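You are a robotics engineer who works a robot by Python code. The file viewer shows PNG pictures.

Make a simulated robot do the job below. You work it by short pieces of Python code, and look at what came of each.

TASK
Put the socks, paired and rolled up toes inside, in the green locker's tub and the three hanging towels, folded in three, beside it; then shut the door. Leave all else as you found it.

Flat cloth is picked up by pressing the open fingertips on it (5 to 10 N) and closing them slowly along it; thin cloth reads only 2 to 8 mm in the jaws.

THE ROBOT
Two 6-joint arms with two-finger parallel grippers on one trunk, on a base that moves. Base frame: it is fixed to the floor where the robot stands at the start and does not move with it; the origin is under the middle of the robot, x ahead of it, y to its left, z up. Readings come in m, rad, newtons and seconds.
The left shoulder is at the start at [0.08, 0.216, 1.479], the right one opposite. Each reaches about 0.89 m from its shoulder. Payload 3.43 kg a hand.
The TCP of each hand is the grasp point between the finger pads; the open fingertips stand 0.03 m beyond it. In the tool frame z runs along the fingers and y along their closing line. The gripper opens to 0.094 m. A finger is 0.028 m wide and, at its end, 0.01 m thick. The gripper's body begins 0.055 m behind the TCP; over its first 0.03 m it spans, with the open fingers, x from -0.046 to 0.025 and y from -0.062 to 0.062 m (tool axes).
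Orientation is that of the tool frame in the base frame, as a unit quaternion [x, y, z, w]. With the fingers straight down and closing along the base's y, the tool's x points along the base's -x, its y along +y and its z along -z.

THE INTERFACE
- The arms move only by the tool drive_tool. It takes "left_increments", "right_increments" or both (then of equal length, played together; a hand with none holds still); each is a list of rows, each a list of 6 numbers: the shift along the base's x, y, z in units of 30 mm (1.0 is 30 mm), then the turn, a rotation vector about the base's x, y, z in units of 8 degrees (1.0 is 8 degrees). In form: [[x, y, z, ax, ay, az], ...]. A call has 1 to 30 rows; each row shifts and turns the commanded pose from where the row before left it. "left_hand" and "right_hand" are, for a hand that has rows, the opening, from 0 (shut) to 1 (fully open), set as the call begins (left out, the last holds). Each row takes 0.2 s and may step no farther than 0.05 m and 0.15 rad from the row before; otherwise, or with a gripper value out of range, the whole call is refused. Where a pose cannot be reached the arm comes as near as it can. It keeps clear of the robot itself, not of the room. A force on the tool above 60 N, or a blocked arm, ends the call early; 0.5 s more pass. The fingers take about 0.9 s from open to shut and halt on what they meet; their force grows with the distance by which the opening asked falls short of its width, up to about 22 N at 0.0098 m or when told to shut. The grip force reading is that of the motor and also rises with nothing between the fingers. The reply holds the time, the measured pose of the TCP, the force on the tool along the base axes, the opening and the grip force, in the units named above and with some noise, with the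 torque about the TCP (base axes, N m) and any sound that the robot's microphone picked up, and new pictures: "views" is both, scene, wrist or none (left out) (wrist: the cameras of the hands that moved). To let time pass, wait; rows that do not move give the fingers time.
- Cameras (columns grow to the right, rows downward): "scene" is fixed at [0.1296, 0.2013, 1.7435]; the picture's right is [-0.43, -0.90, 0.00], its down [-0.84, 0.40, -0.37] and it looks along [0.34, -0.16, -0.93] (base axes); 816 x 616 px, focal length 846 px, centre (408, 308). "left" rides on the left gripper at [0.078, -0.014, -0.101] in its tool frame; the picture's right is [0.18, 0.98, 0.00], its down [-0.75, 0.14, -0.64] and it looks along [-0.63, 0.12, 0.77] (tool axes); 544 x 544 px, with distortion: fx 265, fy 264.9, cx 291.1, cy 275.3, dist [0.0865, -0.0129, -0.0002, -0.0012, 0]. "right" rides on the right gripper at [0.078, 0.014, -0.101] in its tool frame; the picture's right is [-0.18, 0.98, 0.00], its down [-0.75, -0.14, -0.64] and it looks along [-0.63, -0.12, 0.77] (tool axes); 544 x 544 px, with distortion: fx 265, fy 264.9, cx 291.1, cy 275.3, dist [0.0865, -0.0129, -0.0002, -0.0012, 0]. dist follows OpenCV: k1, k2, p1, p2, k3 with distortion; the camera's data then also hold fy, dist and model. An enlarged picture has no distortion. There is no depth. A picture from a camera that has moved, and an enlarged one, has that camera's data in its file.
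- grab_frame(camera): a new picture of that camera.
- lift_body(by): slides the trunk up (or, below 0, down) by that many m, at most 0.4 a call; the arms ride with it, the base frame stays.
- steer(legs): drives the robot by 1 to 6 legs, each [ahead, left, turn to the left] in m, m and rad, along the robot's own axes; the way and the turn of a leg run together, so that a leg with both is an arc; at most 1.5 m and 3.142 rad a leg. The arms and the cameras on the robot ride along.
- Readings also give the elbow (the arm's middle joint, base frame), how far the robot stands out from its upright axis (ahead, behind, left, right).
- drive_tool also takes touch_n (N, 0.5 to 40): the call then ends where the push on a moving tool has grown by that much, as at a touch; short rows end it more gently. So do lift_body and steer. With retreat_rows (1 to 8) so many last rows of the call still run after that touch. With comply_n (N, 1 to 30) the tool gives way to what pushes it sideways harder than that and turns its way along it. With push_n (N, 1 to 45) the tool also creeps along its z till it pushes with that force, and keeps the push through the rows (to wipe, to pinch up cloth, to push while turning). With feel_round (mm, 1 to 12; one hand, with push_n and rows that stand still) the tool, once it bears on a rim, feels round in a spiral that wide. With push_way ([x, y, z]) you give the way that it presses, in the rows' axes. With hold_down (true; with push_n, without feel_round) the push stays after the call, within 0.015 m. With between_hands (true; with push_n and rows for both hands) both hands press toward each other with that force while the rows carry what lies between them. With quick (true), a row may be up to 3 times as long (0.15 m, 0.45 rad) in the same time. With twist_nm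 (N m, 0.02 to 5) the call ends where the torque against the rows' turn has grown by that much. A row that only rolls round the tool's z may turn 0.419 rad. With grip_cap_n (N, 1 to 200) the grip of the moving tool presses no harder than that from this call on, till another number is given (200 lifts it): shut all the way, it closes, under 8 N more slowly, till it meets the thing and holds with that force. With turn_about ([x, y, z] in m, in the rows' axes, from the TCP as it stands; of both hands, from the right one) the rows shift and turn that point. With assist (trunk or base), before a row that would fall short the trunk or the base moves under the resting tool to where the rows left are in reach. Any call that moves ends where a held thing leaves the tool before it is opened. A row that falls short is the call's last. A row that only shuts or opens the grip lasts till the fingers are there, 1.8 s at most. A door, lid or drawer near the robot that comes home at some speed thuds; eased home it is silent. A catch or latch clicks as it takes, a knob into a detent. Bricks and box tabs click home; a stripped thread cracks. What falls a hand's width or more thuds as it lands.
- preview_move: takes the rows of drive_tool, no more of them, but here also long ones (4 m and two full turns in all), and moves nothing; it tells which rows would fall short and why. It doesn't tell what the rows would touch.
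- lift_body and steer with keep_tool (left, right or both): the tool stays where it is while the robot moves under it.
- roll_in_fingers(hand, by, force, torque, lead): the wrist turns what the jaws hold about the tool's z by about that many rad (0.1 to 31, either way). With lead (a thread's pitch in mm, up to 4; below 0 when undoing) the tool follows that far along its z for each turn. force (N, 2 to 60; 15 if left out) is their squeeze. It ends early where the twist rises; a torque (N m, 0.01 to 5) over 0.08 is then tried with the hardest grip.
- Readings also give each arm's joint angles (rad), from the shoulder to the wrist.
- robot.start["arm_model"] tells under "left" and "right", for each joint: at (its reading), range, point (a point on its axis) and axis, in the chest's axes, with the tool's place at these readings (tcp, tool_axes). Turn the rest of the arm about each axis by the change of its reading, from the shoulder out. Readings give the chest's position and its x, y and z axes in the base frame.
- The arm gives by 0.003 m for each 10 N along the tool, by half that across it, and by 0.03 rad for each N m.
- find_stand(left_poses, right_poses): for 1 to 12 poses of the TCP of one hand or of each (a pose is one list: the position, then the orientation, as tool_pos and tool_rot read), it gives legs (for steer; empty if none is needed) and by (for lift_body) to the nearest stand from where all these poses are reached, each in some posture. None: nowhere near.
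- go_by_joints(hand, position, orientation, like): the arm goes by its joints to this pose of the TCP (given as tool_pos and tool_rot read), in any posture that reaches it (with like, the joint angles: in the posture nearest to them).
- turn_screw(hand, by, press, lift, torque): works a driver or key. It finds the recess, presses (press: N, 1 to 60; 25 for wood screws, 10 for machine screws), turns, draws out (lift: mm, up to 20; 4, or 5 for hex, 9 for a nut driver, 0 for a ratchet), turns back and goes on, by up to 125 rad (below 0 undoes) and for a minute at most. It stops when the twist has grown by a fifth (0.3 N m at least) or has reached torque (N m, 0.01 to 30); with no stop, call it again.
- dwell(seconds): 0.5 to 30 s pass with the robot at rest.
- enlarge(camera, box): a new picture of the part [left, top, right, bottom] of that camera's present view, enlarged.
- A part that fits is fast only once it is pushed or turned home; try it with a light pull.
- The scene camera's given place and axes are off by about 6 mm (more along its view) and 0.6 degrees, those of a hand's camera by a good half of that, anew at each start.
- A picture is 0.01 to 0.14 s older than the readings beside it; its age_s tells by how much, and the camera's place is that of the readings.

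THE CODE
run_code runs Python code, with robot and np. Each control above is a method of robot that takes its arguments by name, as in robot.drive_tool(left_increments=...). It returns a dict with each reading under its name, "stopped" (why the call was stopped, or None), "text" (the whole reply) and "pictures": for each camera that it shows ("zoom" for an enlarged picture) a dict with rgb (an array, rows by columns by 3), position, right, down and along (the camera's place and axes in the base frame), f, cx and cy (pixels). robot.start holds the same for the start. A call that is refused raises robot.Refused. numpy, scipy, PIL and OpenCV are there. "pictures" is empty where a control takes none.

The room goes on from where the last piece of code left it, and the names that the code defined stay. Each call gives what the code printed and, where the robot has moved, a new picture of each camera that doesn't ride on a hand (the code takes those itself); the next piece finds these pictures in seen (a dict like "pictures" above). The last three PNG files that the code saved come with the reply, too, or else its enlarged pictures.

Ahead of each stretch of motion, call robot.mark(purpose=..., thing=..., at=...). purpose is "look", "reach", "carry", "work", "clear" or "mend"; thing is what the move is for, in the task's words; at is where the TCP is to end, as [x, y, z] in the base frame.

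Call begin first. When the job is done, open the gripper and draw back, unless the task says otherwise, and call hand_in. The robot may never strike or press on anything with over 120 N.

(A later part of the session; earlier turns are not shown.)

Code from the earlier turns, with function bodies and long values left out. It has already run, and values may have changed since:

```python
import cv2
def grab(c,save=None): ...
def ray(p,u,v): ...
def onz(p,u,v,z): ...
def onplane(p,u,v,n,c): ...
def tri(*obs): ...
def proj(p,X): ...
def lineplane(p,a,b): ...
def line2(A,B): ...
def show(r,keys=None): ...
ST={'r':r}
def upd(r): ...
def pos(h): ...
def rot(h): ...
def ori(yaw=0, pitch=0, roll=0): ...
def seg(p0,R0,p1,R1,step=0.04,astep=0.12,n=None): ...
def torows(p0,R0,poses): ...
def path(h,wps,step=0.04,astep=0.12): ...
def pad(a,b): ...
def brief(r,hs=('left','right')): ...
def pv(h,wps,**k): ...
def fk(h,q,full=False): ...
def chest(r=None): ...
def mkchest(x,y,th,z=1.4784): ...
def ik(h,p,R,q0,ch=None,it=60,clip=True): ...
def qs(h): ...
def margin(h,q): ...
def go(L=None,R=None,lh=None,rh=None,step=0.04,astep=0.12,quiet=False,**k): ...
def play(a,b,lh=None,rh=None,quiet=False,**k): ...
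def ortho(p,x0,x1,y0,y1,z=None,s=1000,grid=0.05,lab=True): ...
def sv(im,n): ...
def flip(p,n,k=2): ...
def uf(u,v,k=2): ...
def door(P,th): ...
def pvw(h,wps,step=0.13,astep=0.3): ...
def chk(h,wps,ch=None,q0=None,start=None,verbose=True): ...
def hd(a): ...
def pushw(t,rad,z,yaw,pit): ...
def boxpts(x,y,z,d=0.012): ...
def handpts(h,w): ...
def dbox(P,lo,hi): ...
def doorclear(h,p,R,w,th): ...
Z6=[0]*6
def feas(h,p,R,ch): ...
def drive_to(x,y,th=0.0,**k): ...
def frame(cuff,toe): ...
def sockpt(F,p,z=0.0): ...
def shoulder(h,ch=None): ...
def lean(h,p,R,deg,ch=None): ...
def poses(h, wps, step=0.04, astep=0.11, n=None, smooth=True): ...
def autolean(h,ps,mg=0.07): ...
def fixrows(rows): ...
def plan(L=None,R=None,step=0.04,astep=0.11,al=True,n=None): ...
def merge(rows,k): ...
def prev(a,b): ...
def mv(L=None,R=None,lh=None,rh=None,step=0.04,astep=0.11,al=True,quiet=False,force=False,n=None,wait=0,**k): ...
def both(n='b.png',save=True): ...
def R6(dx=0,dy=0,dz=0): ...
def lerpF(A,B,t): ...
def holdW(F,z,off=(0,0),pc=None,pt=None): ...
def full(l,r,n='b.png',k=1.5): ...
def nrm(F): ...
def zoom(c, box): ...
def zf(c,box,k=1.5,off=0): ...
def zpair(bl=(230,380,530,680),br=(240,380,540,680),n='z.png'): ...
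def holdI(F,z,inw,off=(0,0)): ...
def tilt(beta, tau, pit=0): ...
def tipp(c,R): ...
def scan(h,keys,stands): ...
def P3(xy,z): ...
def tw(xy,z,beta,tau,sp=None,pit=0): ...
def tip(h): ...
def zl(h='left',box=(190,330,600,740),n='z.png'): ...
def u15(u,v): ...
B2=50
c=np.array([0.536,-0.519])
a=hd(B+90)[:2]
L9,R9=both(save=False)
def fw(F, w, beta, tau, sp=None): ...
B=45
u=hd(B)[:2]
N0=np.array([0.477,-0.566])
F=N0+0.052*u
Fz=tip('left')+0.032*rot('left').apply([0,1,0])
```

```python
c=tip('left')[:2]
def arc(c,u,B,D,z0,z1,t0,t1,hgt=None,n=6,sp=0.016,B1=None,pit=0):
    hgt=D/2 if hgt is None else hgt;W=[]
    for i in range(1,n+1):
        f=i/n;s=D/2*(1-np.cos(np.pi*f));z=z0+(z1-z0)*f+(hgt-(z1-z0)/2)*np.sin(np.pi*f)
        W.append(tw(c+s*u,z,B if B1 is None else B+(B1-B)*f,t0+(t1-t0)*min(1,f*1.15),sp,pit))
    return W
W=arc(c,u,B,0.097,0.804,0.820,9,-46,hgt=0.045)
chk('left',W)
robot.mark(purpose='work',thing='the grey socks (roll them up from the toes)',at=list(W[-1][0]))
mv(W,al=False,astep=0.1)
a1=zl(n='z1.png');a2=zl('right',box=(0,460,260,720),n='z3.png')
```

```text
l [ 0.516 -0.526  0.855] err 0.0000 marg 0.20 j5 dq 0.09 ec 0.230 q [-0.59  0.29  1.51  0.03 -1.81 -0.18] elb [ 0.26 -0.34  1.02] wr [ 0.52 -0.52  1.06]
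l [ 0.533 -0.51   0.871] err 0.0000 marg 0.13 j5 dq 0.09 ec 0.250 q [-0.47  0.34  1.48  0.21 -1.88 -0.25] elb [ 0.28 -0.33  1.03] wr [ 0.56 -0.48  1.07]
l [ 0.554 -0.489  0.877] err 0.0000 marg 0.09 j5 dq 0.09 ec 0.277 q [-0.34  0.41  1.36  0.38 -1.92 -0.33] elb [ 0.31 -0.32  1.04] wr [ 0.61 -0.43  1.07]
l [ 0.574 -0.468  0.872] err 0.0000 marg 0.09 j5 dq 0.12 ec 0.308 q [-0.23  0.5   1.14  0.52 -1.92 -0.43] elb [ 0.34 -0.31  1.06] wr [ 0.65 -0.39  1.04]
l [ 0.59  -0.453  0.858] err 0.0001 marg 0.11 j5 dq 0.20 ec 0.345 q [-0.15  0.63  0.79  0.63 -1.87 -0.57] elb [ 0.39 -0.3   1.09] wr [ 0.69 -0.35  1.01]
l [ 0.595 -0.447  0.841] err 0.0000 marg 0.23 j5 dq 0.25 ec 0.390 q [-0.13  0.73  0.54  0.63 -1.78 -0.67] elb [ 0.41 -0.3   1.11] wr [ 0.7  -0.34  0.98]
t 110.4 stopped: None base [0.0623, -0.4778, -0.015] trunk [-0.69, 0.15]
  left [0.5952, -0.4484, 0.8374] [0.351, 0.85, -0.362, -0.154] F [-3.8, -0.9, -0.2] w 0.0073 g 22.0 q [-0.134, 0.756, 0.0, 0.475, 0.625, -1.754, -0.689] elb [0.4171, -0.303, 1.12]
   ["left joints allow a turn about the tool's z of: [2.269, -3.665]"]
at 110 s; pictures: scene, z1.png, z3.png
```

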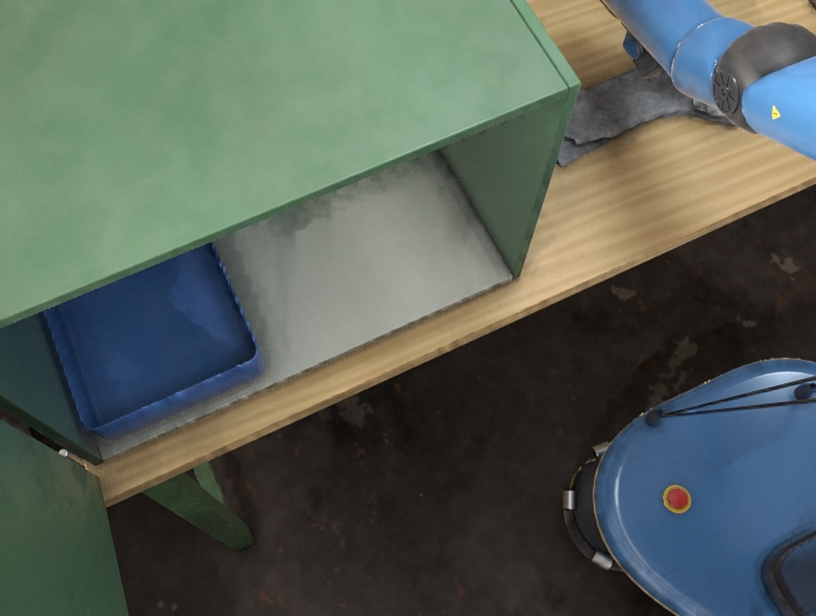

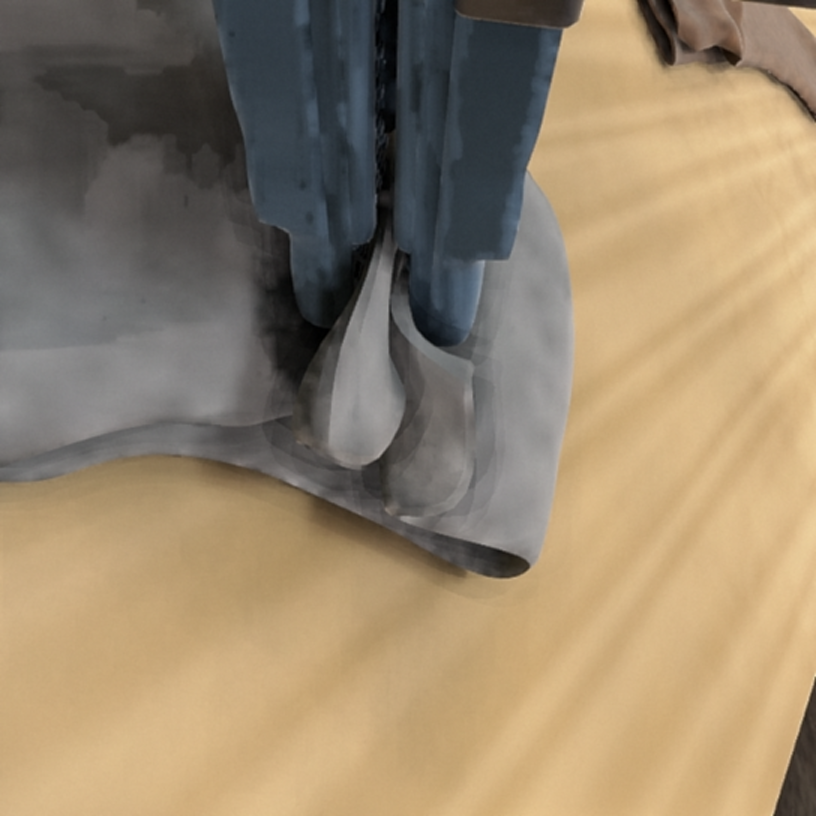

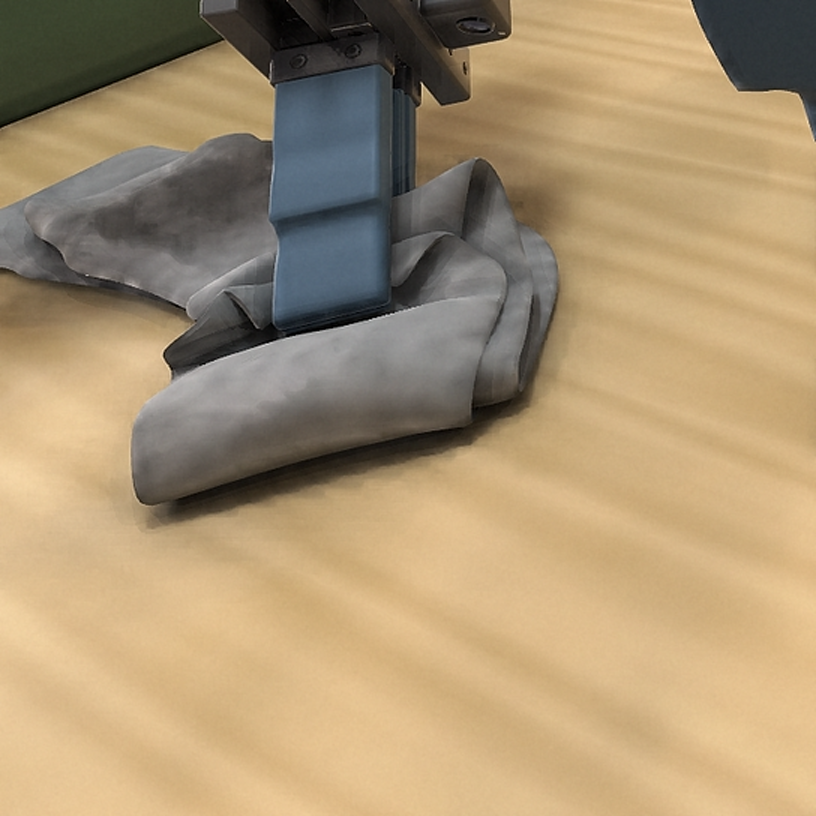

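```python
c1=tip('left')[:2]
play([Z6]*2,None,lh=0.2,quiet=True)
mv([tw(c1+0.014*u,0.829,B,-44,0.008),tw(c1+0.022*u,0.845,B,-38,0.012),tw(c1+0.015*u,0.868,B,-22,0.02),tw(c1-0.025*u,0.872,B,5,0.02)],al=False)
def look(box=(130,330,610,810),rbox=(0,460,260,720),o=(0.44,0.72,-0.60,-0.32),z=0.815):
    a1=zf('left',box);a2=zf('right',rbox);l=grab('left')
    sv(cv2.resize(np.hstack([a1['rgb'][::-1,::-1],a2['rgb'][::-1,::-1]]),None,fx=1.5,fy=1.5,interpolation=cv2.INTER_CUBIC),'z1.png')
    if o: sv(ortho(l,*o,z=z,s=2500,grid=0.02),'o1.png')
    return a1,a2,l
a1,a2,L9=look()
```

```text
t 114.2 stopped: None base [0.0622, -0.4778, -0.015] trunk [-0.69, 0.15]
  left [0.56, -0.4824, 0.9006] [0.383, 0.923, 0.039, 0.019] F [-1.5, 0.5, -1.5] w 0.0192 g 0.1 q [-0.511, 0.333, 0.0, 1.595, -0.089, -1.901, -0.295] elb [0.2769, -0.34, 1.028]
   ["left joints allow a turn about the tool's z of: [2.618, -3.142]"]
at 114 s; pictures: scene, z1.png, o1.png
```

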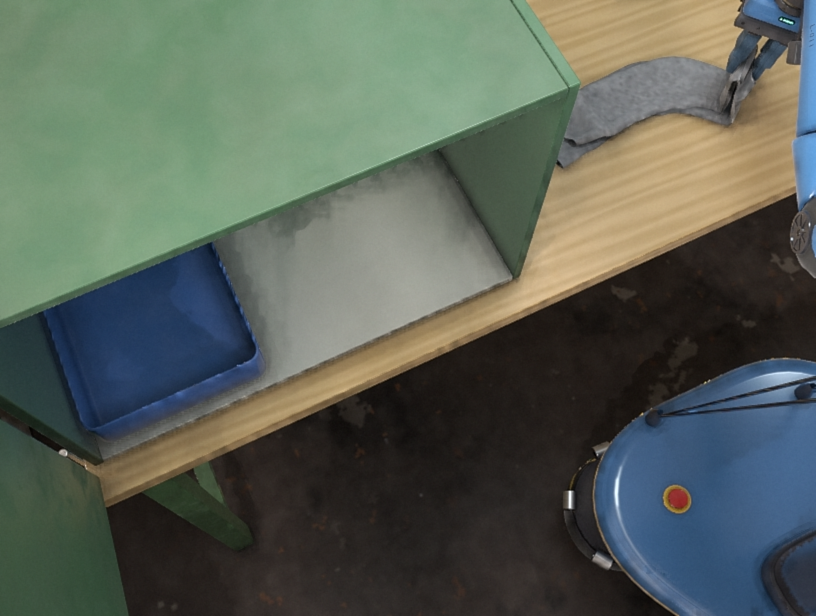

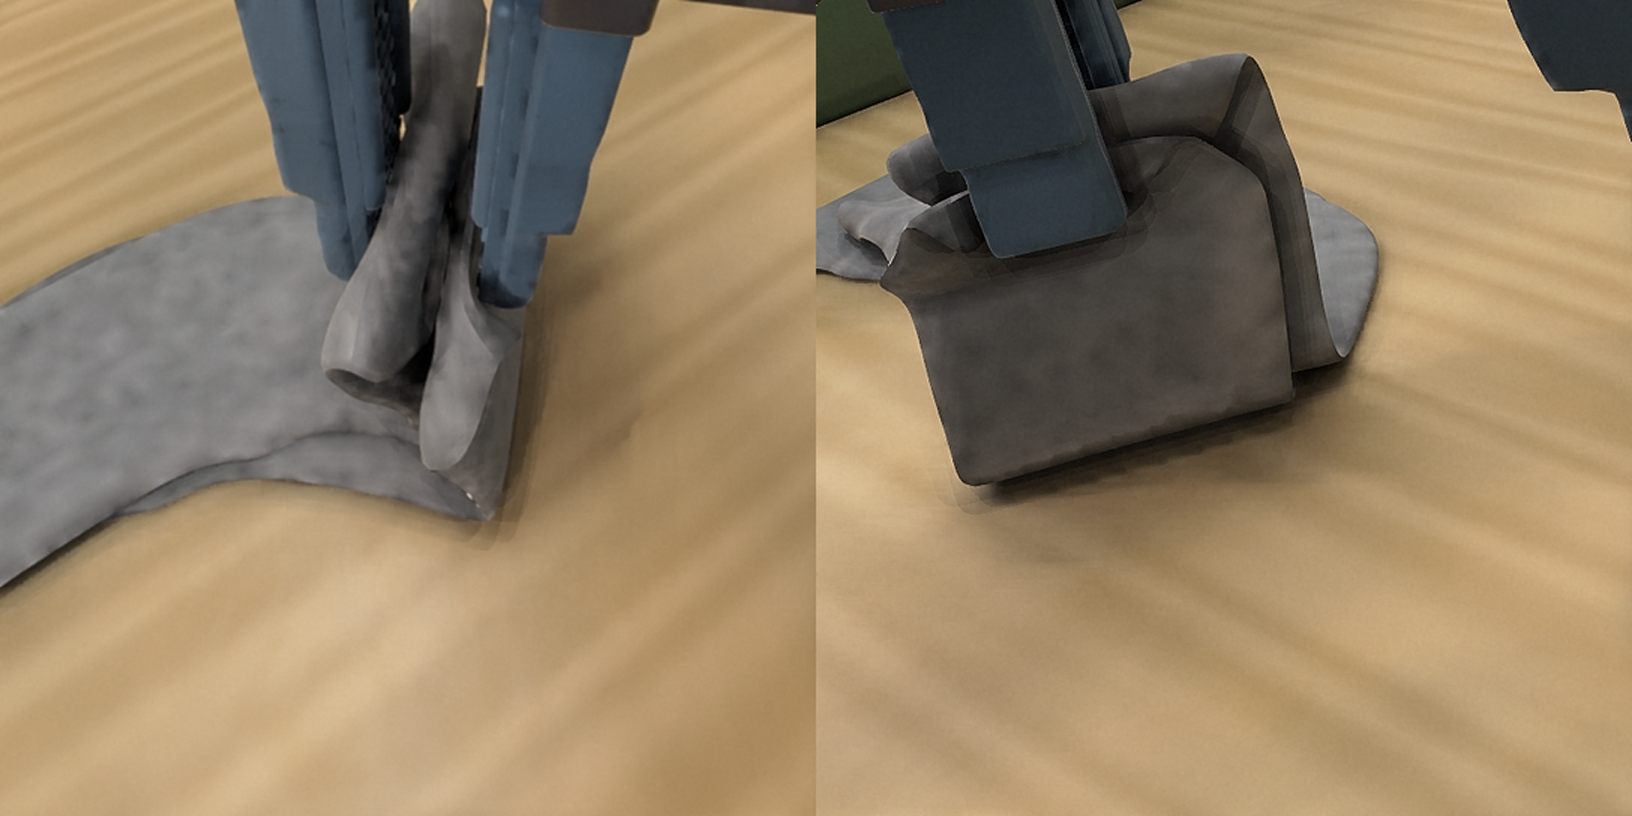

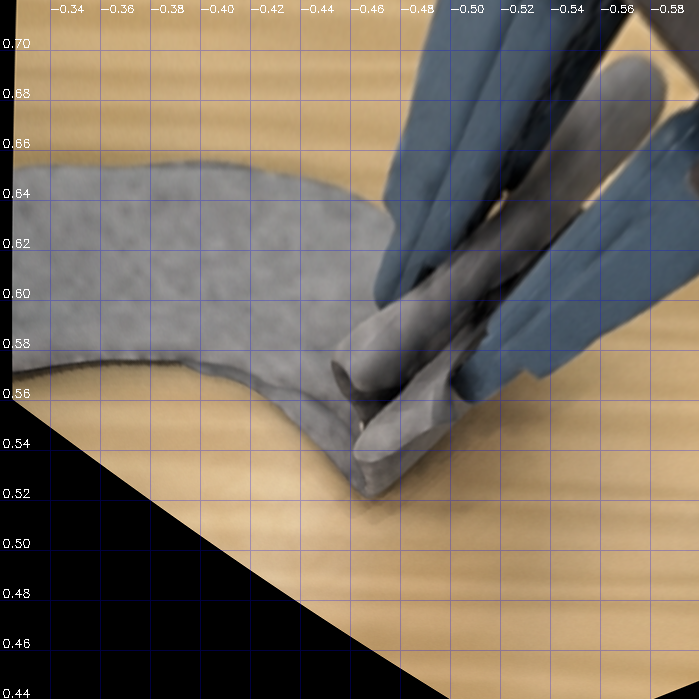

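```python
def ftip(h='left'): return tip(h)+ST['r'][h+'_gripper_width']/2*rot(h).apply([0,1,0])
robot.mark(purpose='mend',thing='the grey socks (lay the toes down again)',at=list(tw(c1,0.82,B,-44)[0]))
mv([tw(c1-0.015*u,0.856,B,-18,0.016),tw(c1-0.004*u,0.838,B,-34,0.016),tw(c1-0.002*u,0.824,B,-44,0.012)],al=False,quiet=True)
Ff=ftip();print(Ff)
mv([fw(Ff,0.06,B,-44)],lh=0.64,al=False,n=2)
a1,a2,L9=look(o=None)
```

```text
[ 0.5837 -0.46    0.8167]
t 117.1 stopped: None base [0.0623, -0.4778, -0.015] trunk [-0.69, 0.15]
  left [0.5828, -0.4611, 0.8596] [0.354, 0.857, -0.345, -0.145] F [-1.4, -0.5, -1.4] w 0.0605 g 0.0 q [-0.168, 0.607, 0.0, 0.843, 0.642, -1.883, -0.539] elb [0.378, -0.305, 1.082]
   ["left joints allow a turn about the tool's z of: [2.443, -3.491]"]
at 117 s; pictures: scene, z1.png
```

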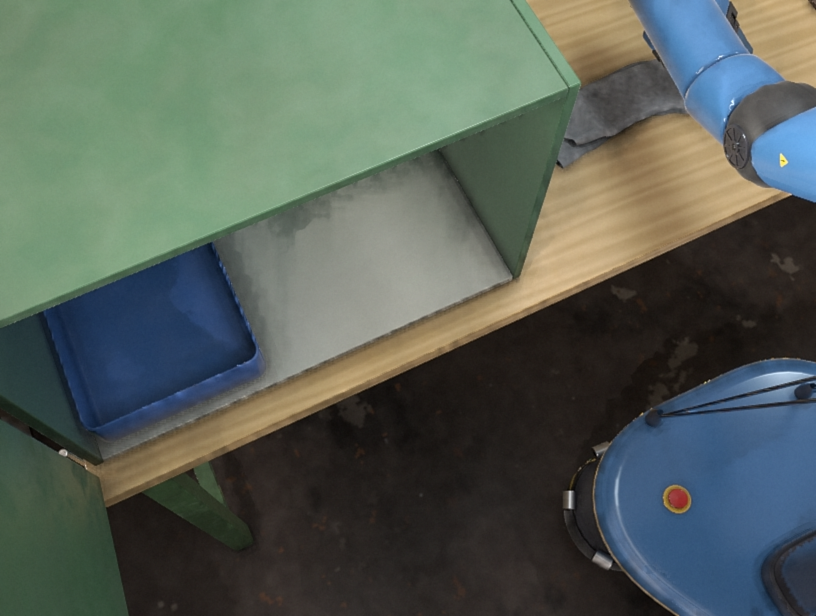

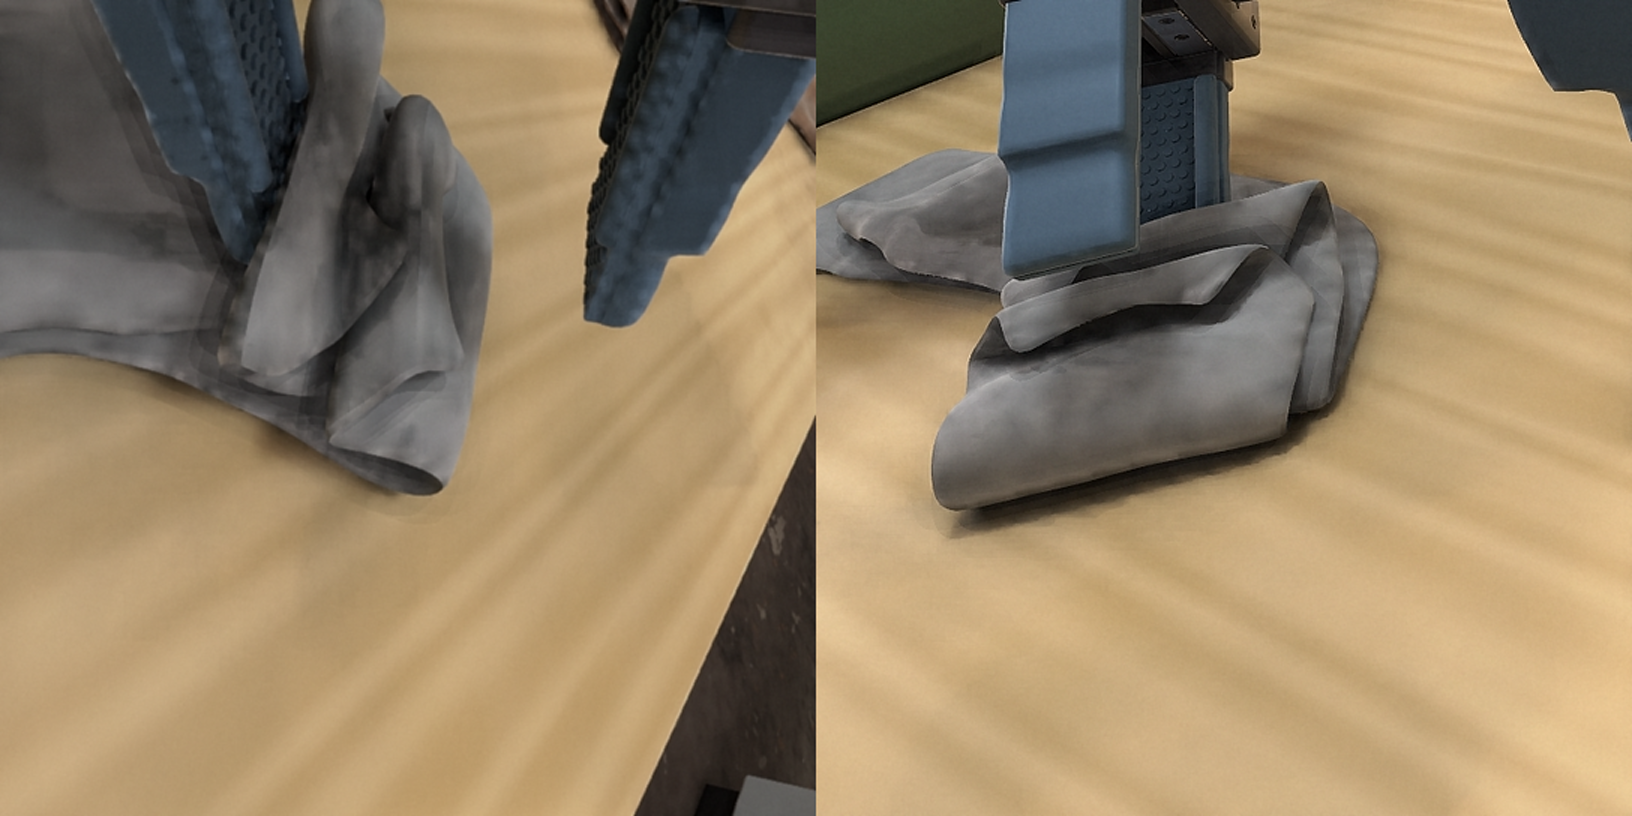

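```python
robot.mark(purpose='work',thing='the grey socks (roll them up from the toes)',at=[0.54,-0.50,0.84])
W=[fw(Ff+P3(0.016*u,0.004),0.06,B,-40,0.008),fw(Ff+P3(0.026*u,0.018),0.06,B,-32,0.012),fw(Ff+P3(0.024*u,0.04),0.06,B,-18,0.02),fw(Ff+P3(0.0*u,0.05),0.06,B,8,0.02)]
mv(W,al=False)
a1,a2,L9=look()
```

```text
t 119.6 stopped: None base [0.0623, -0.4778, -0.015] trunk [-0.69, 0.15]
  left [0.5591, -0.4839, 0.8929] [0.386, 0.92, 0.063, 0.028] F [-0.3, -2.8, -2.3] w 0.0605 g 0.0 q [-0.536, 0.321, 0.0, 1.585, -0.138, -1.866, -0.291] elb [0.272, -0.341, 1.027]
   ["left joints allow a turn about the tool's z of: [2.618, -3.142]"]
at 120 s; pictures: scene, z1.png, o1.png
```

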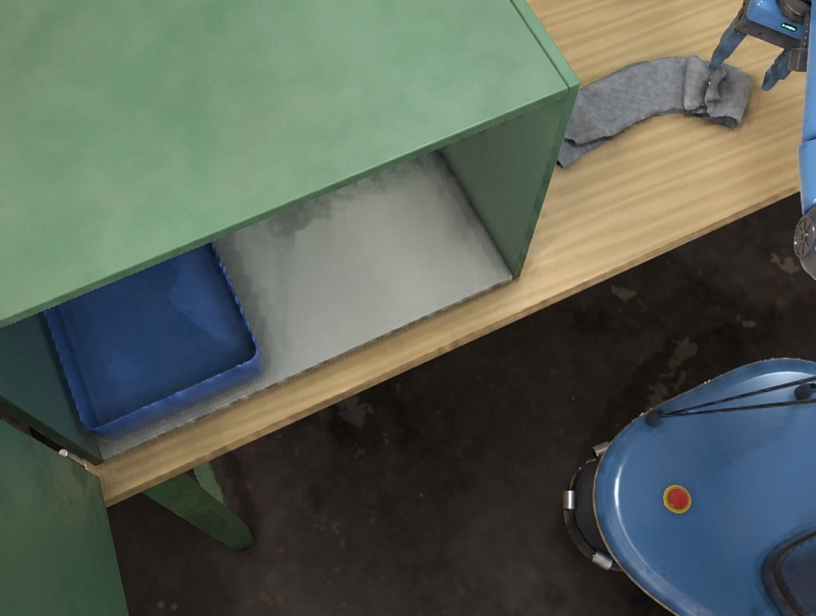

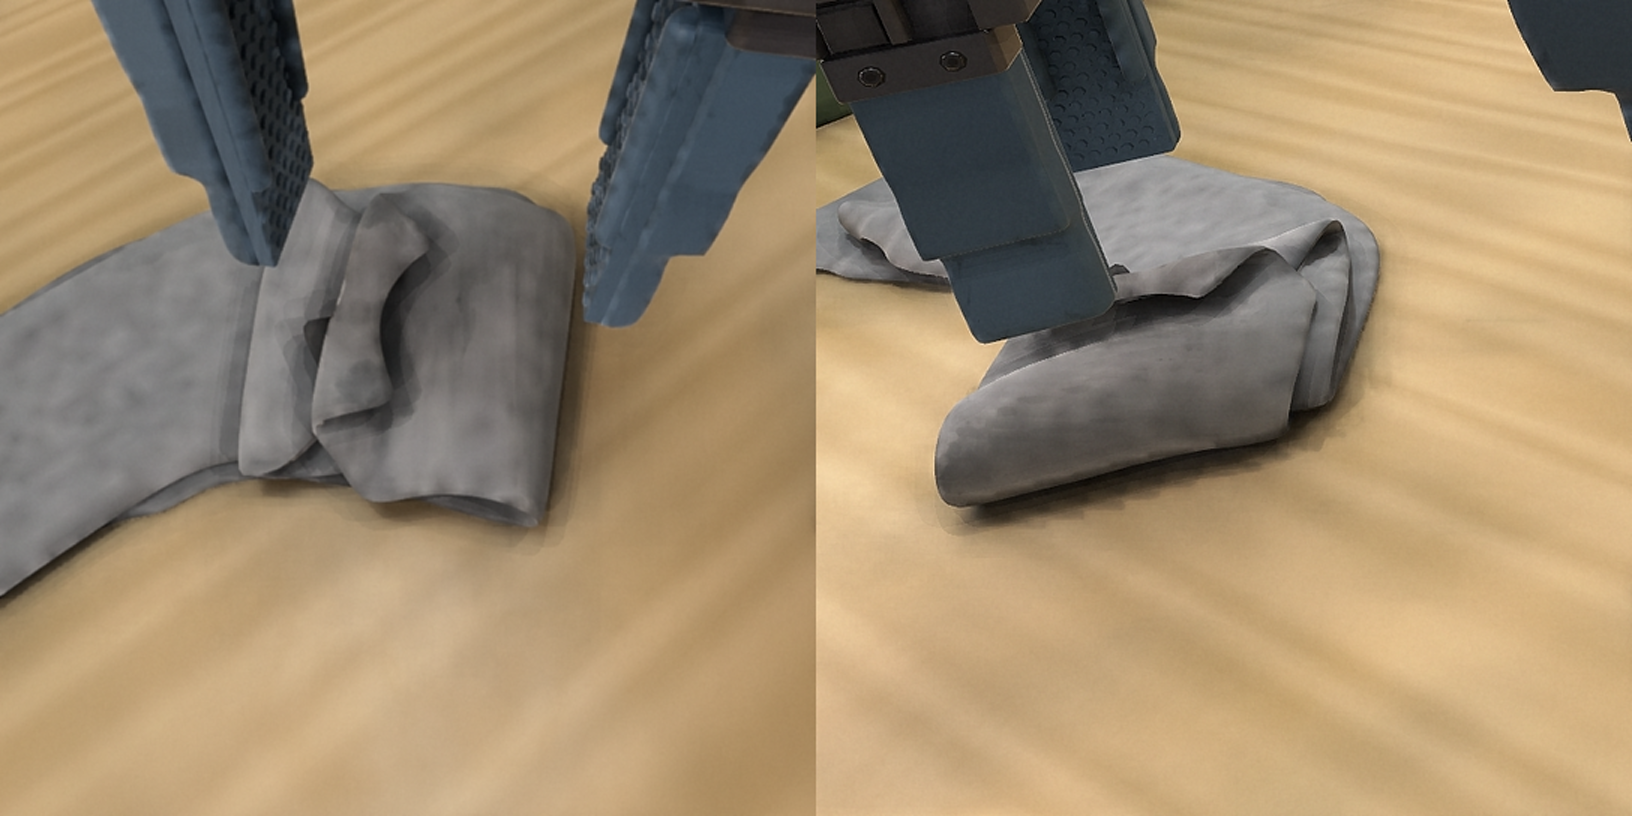

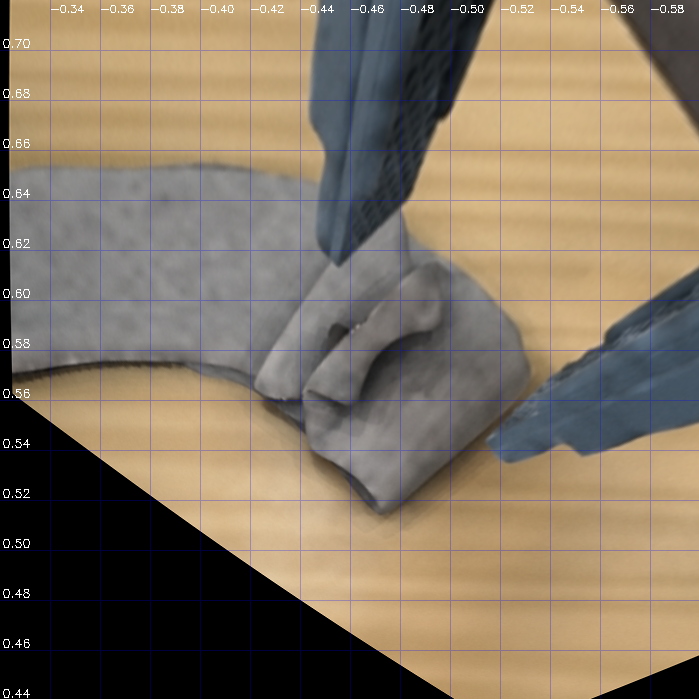

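```python
TABLE=0.8003
def taufor(Fz,w): return np.degrees(np.arcsin(np.clip((Fz-TABLE)/(w+0.009),0,0.8)))
def scoop(E,B,bite,Fz,w0,w1,h='left',up=0.03,shot=True):
    u=hd(B)[:2];F=P3(np.array(E)+bite*u,Fz);t0=taufor(Fz,w0)
    W=[fw(F+P3(-0.003*u,up),w0,B,t0,0.02),fw(F+[0,0,0.008],w0,B,t0,0.012),fw(F,w0,B,t0,0.005)]
    r=mv(**{h[0].upper():W,h[0]+'h':w0/0.094},al=False)
    return F
def shut(F,B,w0,w1,h='left',tmax=45):
    n=max(2,int(round((w0-w1)/0.104/0.2)));ps=[]
    for i in range(1,n+1):
        w=w0+(w1-w0)*i/n;ps.append(fw(F,w,B,min(tmax,taufor(F[2],w))))
    rows=torows(pos(h),rot(h),ps);ks=fixrows(rows)
    rows=[[x/k for x in r] for r,k in zip(rows,ks) for _ in range(k)]
    return play(rows if h=='left' else None,rows if h=='right' else None,**{h[0]+'h':0.0})
B=45;E=np.array([0.545,-0.502])
F=scoop(E,B,0.028,0.8115,0.05,0.012)
a1,a2,L9=look(o=None)
```

```text
t 121.1 stopped: None base [0.0623, -0.4778, -0.015] trunk [-0.69, 0.15]
  left [0.5438, -0.5037, 0.8363] [0.381, 0.92, 0.089, 0.035] F [-1.0, -1.4, -0.8] w 0.0495 g 0.0 q [-0.614, 0.293, 0.0, 1.442, -0.192, -1.705, -0.188] elb [0.258, -0.345, 1.022]
   ["left joints allow a turn about the tool's z of: [2.793, -3.142]"]
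at 121 s; pictures: scene, z1.png
```

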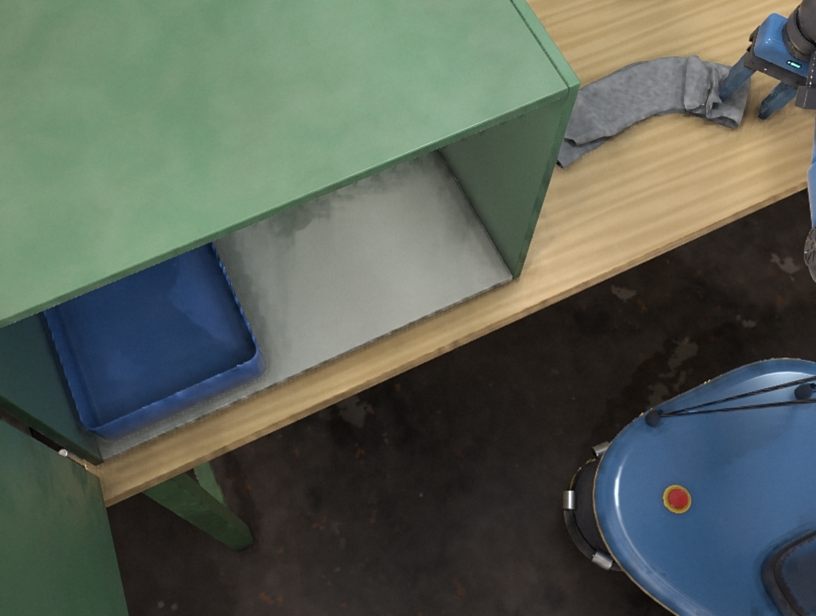

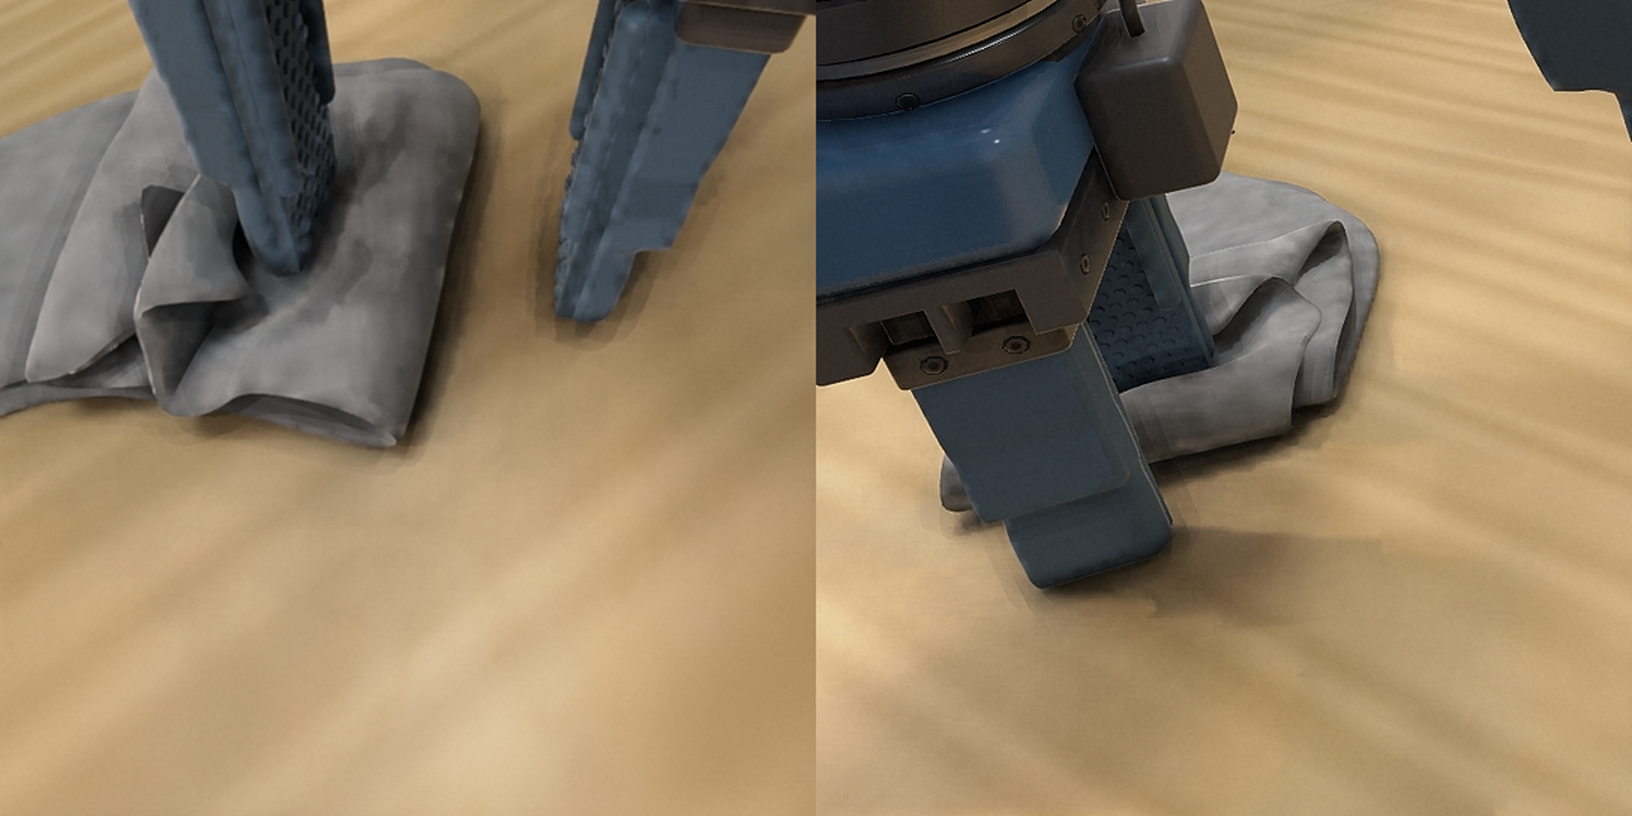

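```python
F[2]=0.8090
mv([fw(F,0.05,B,taufor(F[2],0.05),0.005)],al=False)
shut(F,B,0.05,0.010,tmax=22)
a1,a2,L9=look(o=None)
```

```text
t 121.6 stopped: None base [0.0623, -0.4778, -0.015] trunk [-0.69, 0.15]
  left [0.5444, -0.5028, 0.8356] [0.381, 0.921, 0.071, 0.03] F [1.0, -1.2, -0.5] w 0.0495 g 0.1 q [-0.595, 0.295, 0.0, 1.442, -0.154, -1.705, -0.201] elb [0.26, -0.343, 1.023]
   ["left joints allow a turn about the tool's z of: [2.793, -3.142]"]
t 122.9 stopped: None base [0.0623, -0.4777, -0.015] trunk [-0.69, 0.15]
  left [0.5535, -0.4933, 0.8351] [0.376, 0.907, 0.176, 0.073] F [0.3, 0.0, 2.1] w 0.006 g 21.7 q [-0.663, 0.279, 0.0, 1.424, -0.38, -1.651, -0.152] elb [0.25, -0.348, 1.02]
   ["left joints allow a turn about the tool's z of: [2.793, -3.142]"]
at 123 s; pictures: scene, z1.png
```

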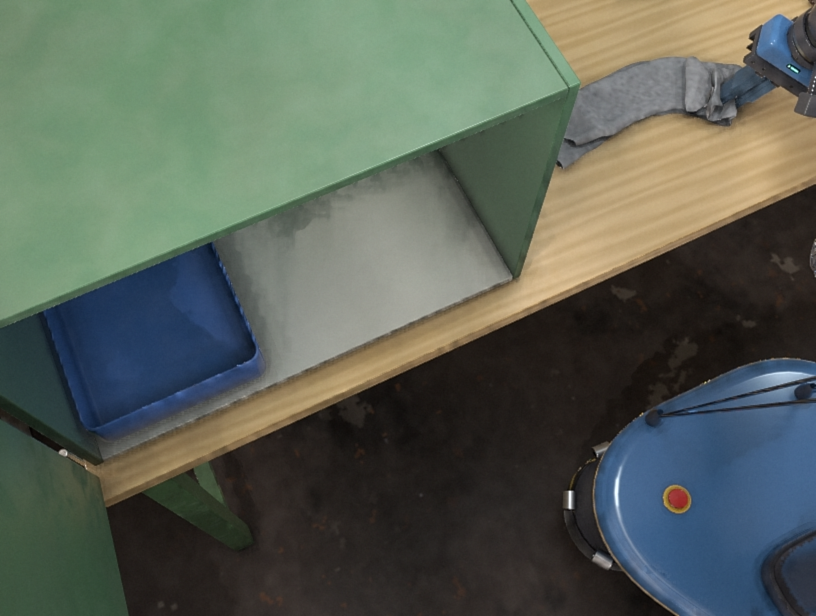

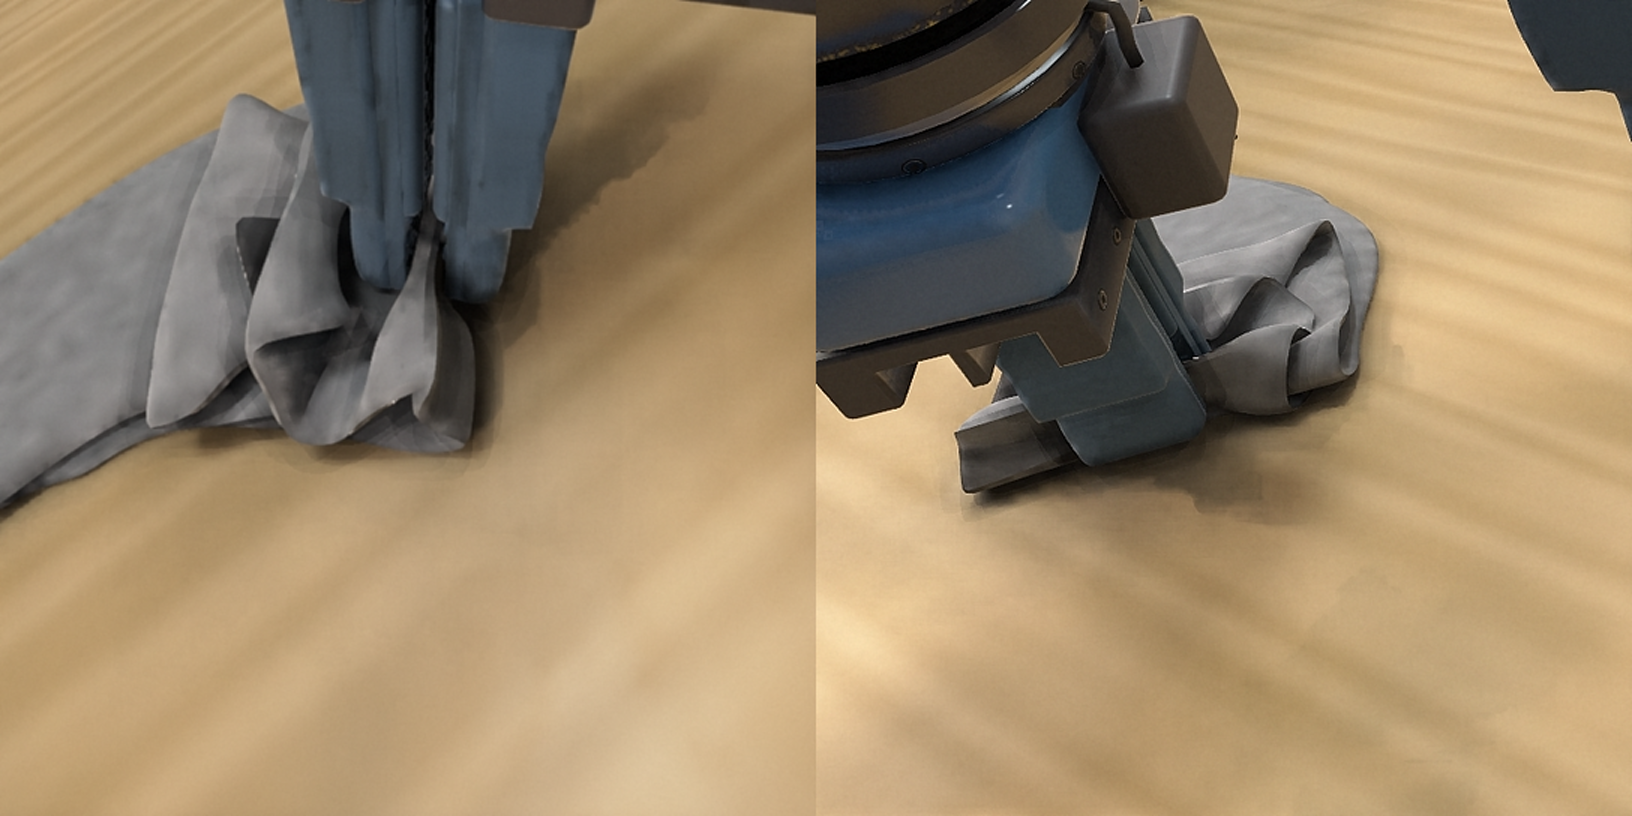

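```python
c=tip('left')[:2];print(c)
def cabclear(W,h='left',w=0.01):
    m=9;q=qs(h);cp,cR=chest()
    for x in W:
        for P in handpts(h,w): m=min(m,dbox(x[1].apply(P)+x[0],[.455,-.112,.8],[.855,.432,1.178]))
        q,e=ik(h,x[0],x[1],q);pts=fk(h,q,True)[2]@cR.T+cp
        m=min(m,dbox(np.linspace(pts[3],pts[5],10),[.455,-.112,.8],[.855,.432,1.178])-0.06)
    return m
W=arc(c,hd(67)[:2],45,0.122,0.808,0.826,22,-38,hgt=0.058,B1=88,n=8)
chk('left',W);print(cabclear(W))
mv(W,al=False,astep=0.1)
a1,a2,L9=look(o=None,rbox=(0,420,260,680))
```

```text
[ 0.5614 -0.4854]
l [ 0.559 -0.486  0.858] err 0.0000 marg 0.25 j5 dq 0.07 ec 0.235 q [-0.58  0.31  1.48 -0.24 -1.76 -0.15] elb [ 0.26 -0.35  1.03] wr [ 0.53 -0.52  1.06]
l [ 0.567 -0.471  0.877] err 0.0000 marg 0.16 j5 dq 0.08 ec 0.251 q [-0.48  0.33  1.52 -0.09 -1.84 -0.13] elb [ 0.28 -0.34  1.03] wr [ 0.56 -0.48  1.08]
l [ 0.577 -0.449  0.89 ] err 0.0000 marg 0.11 j5 dq 0.08 ec 0.269 q [-0.36  0.35  1.53  0.07 -1.89 -0.11] elb [ 0.29 -0.32  1.03] wr [ 0.58 -0.44  1.09]
l [ 0.588 -0.423  0.895] err 0.0000 marg 0.10 j5 dq 0.08 ec 0.287 q [-0.24  0.36  1.52  0.23 -1.91 -0.08] elb [ 0.3  -0.3   1.03] wr [ 0.61 -0.38  1.1 ]
l [ 0.598 -0.397  0.893] err 0.0000 marg 0.11 j5 dq 0.08 ec 0.304 q [-0.12  0.37  1.47  0.38 -1.89 -0.07] elb [ 0.31 -0.29  1.03] wr [ 0.62 -0.33  1.08]
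l [ 0.605 -0.375  0.882] err 0.0000 marg 0.14 j5 dq 0.07 ec 0.319 q [-0.01  0.37  1.4   0.53 -1.84 -0.07] elb [ 0.31 -0.27  1.03] wr [ 0.63 -0.28  1.06]
l [ 0.61  -0.359  0.866] err 0.0000 marg 0.20 j5 dq 0.07 ec 0.328 q [ 0.07  0.36  1.31  0.66 -1.77 -0.09] elb [ 0.31 -0.25  1.03] wr [ 0.63 -0.23  1.03]
l [ 0.61  -0.355  0.85 ] err 0.0000 marg 0.32 j5 dq 0.08 ec 0.325 q [ 0.08  0.33  1.31  0.66 -1.69 -0.05] elb [ 0.3  -0.25  1.03] wr [ 0.61 -0.23  1.01]
0.047668272809061954
t 126.5 stopped: None base [0.0622, -0.4778, -0.015] trunk [-0.69, 0.15]
  left [0.6094, -0.3547, 0.8483] [0.014, 0.944, -0.33, -0.008] F [-3.9, -0.2, -0.5] w 0.0056 g 22.2 q [0.087, 0.33, 0.0, 1.299, 0.672, -1.686, -0.047] elb [0.296, -0.252, 1.028]
   ["left joints allow a turn about the tool's z of: [2.967, -2.967]"]
at 126 s; pictures: scene, z1.png
```

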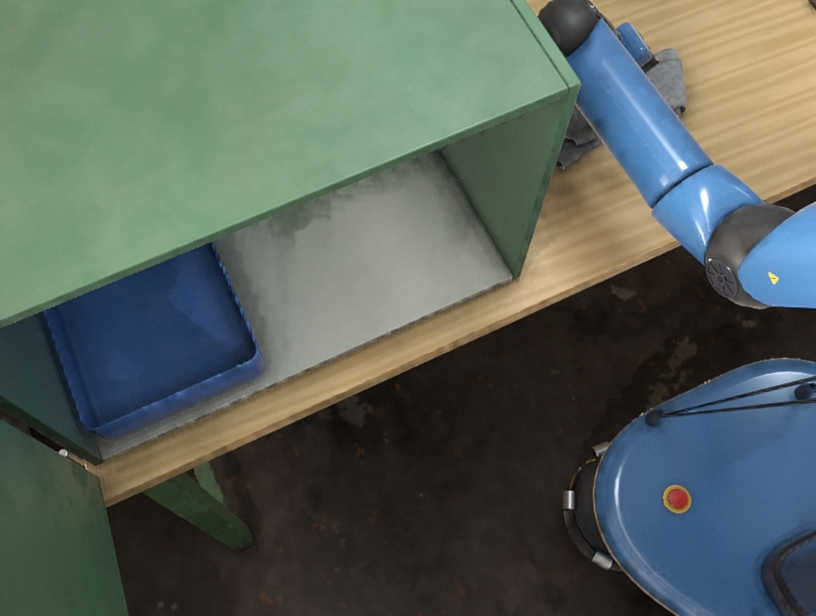

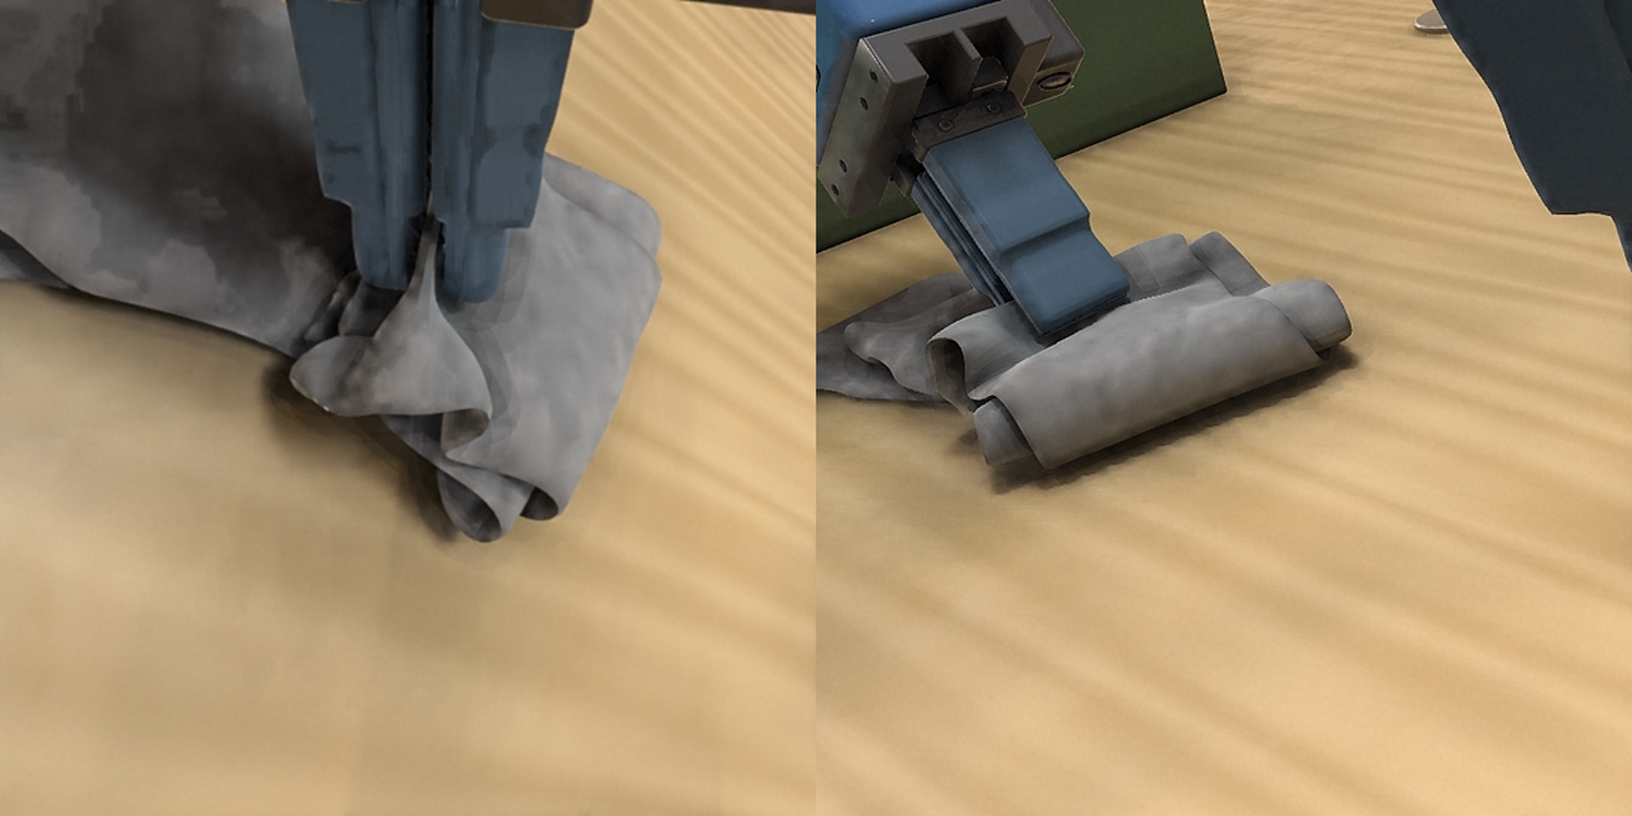

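```python
a1,a2,L9=look(box=(230,400,470,640),rbox=(0,490,120,610),o=None)
```

```text
at 127 s; pictures: z1.png
```

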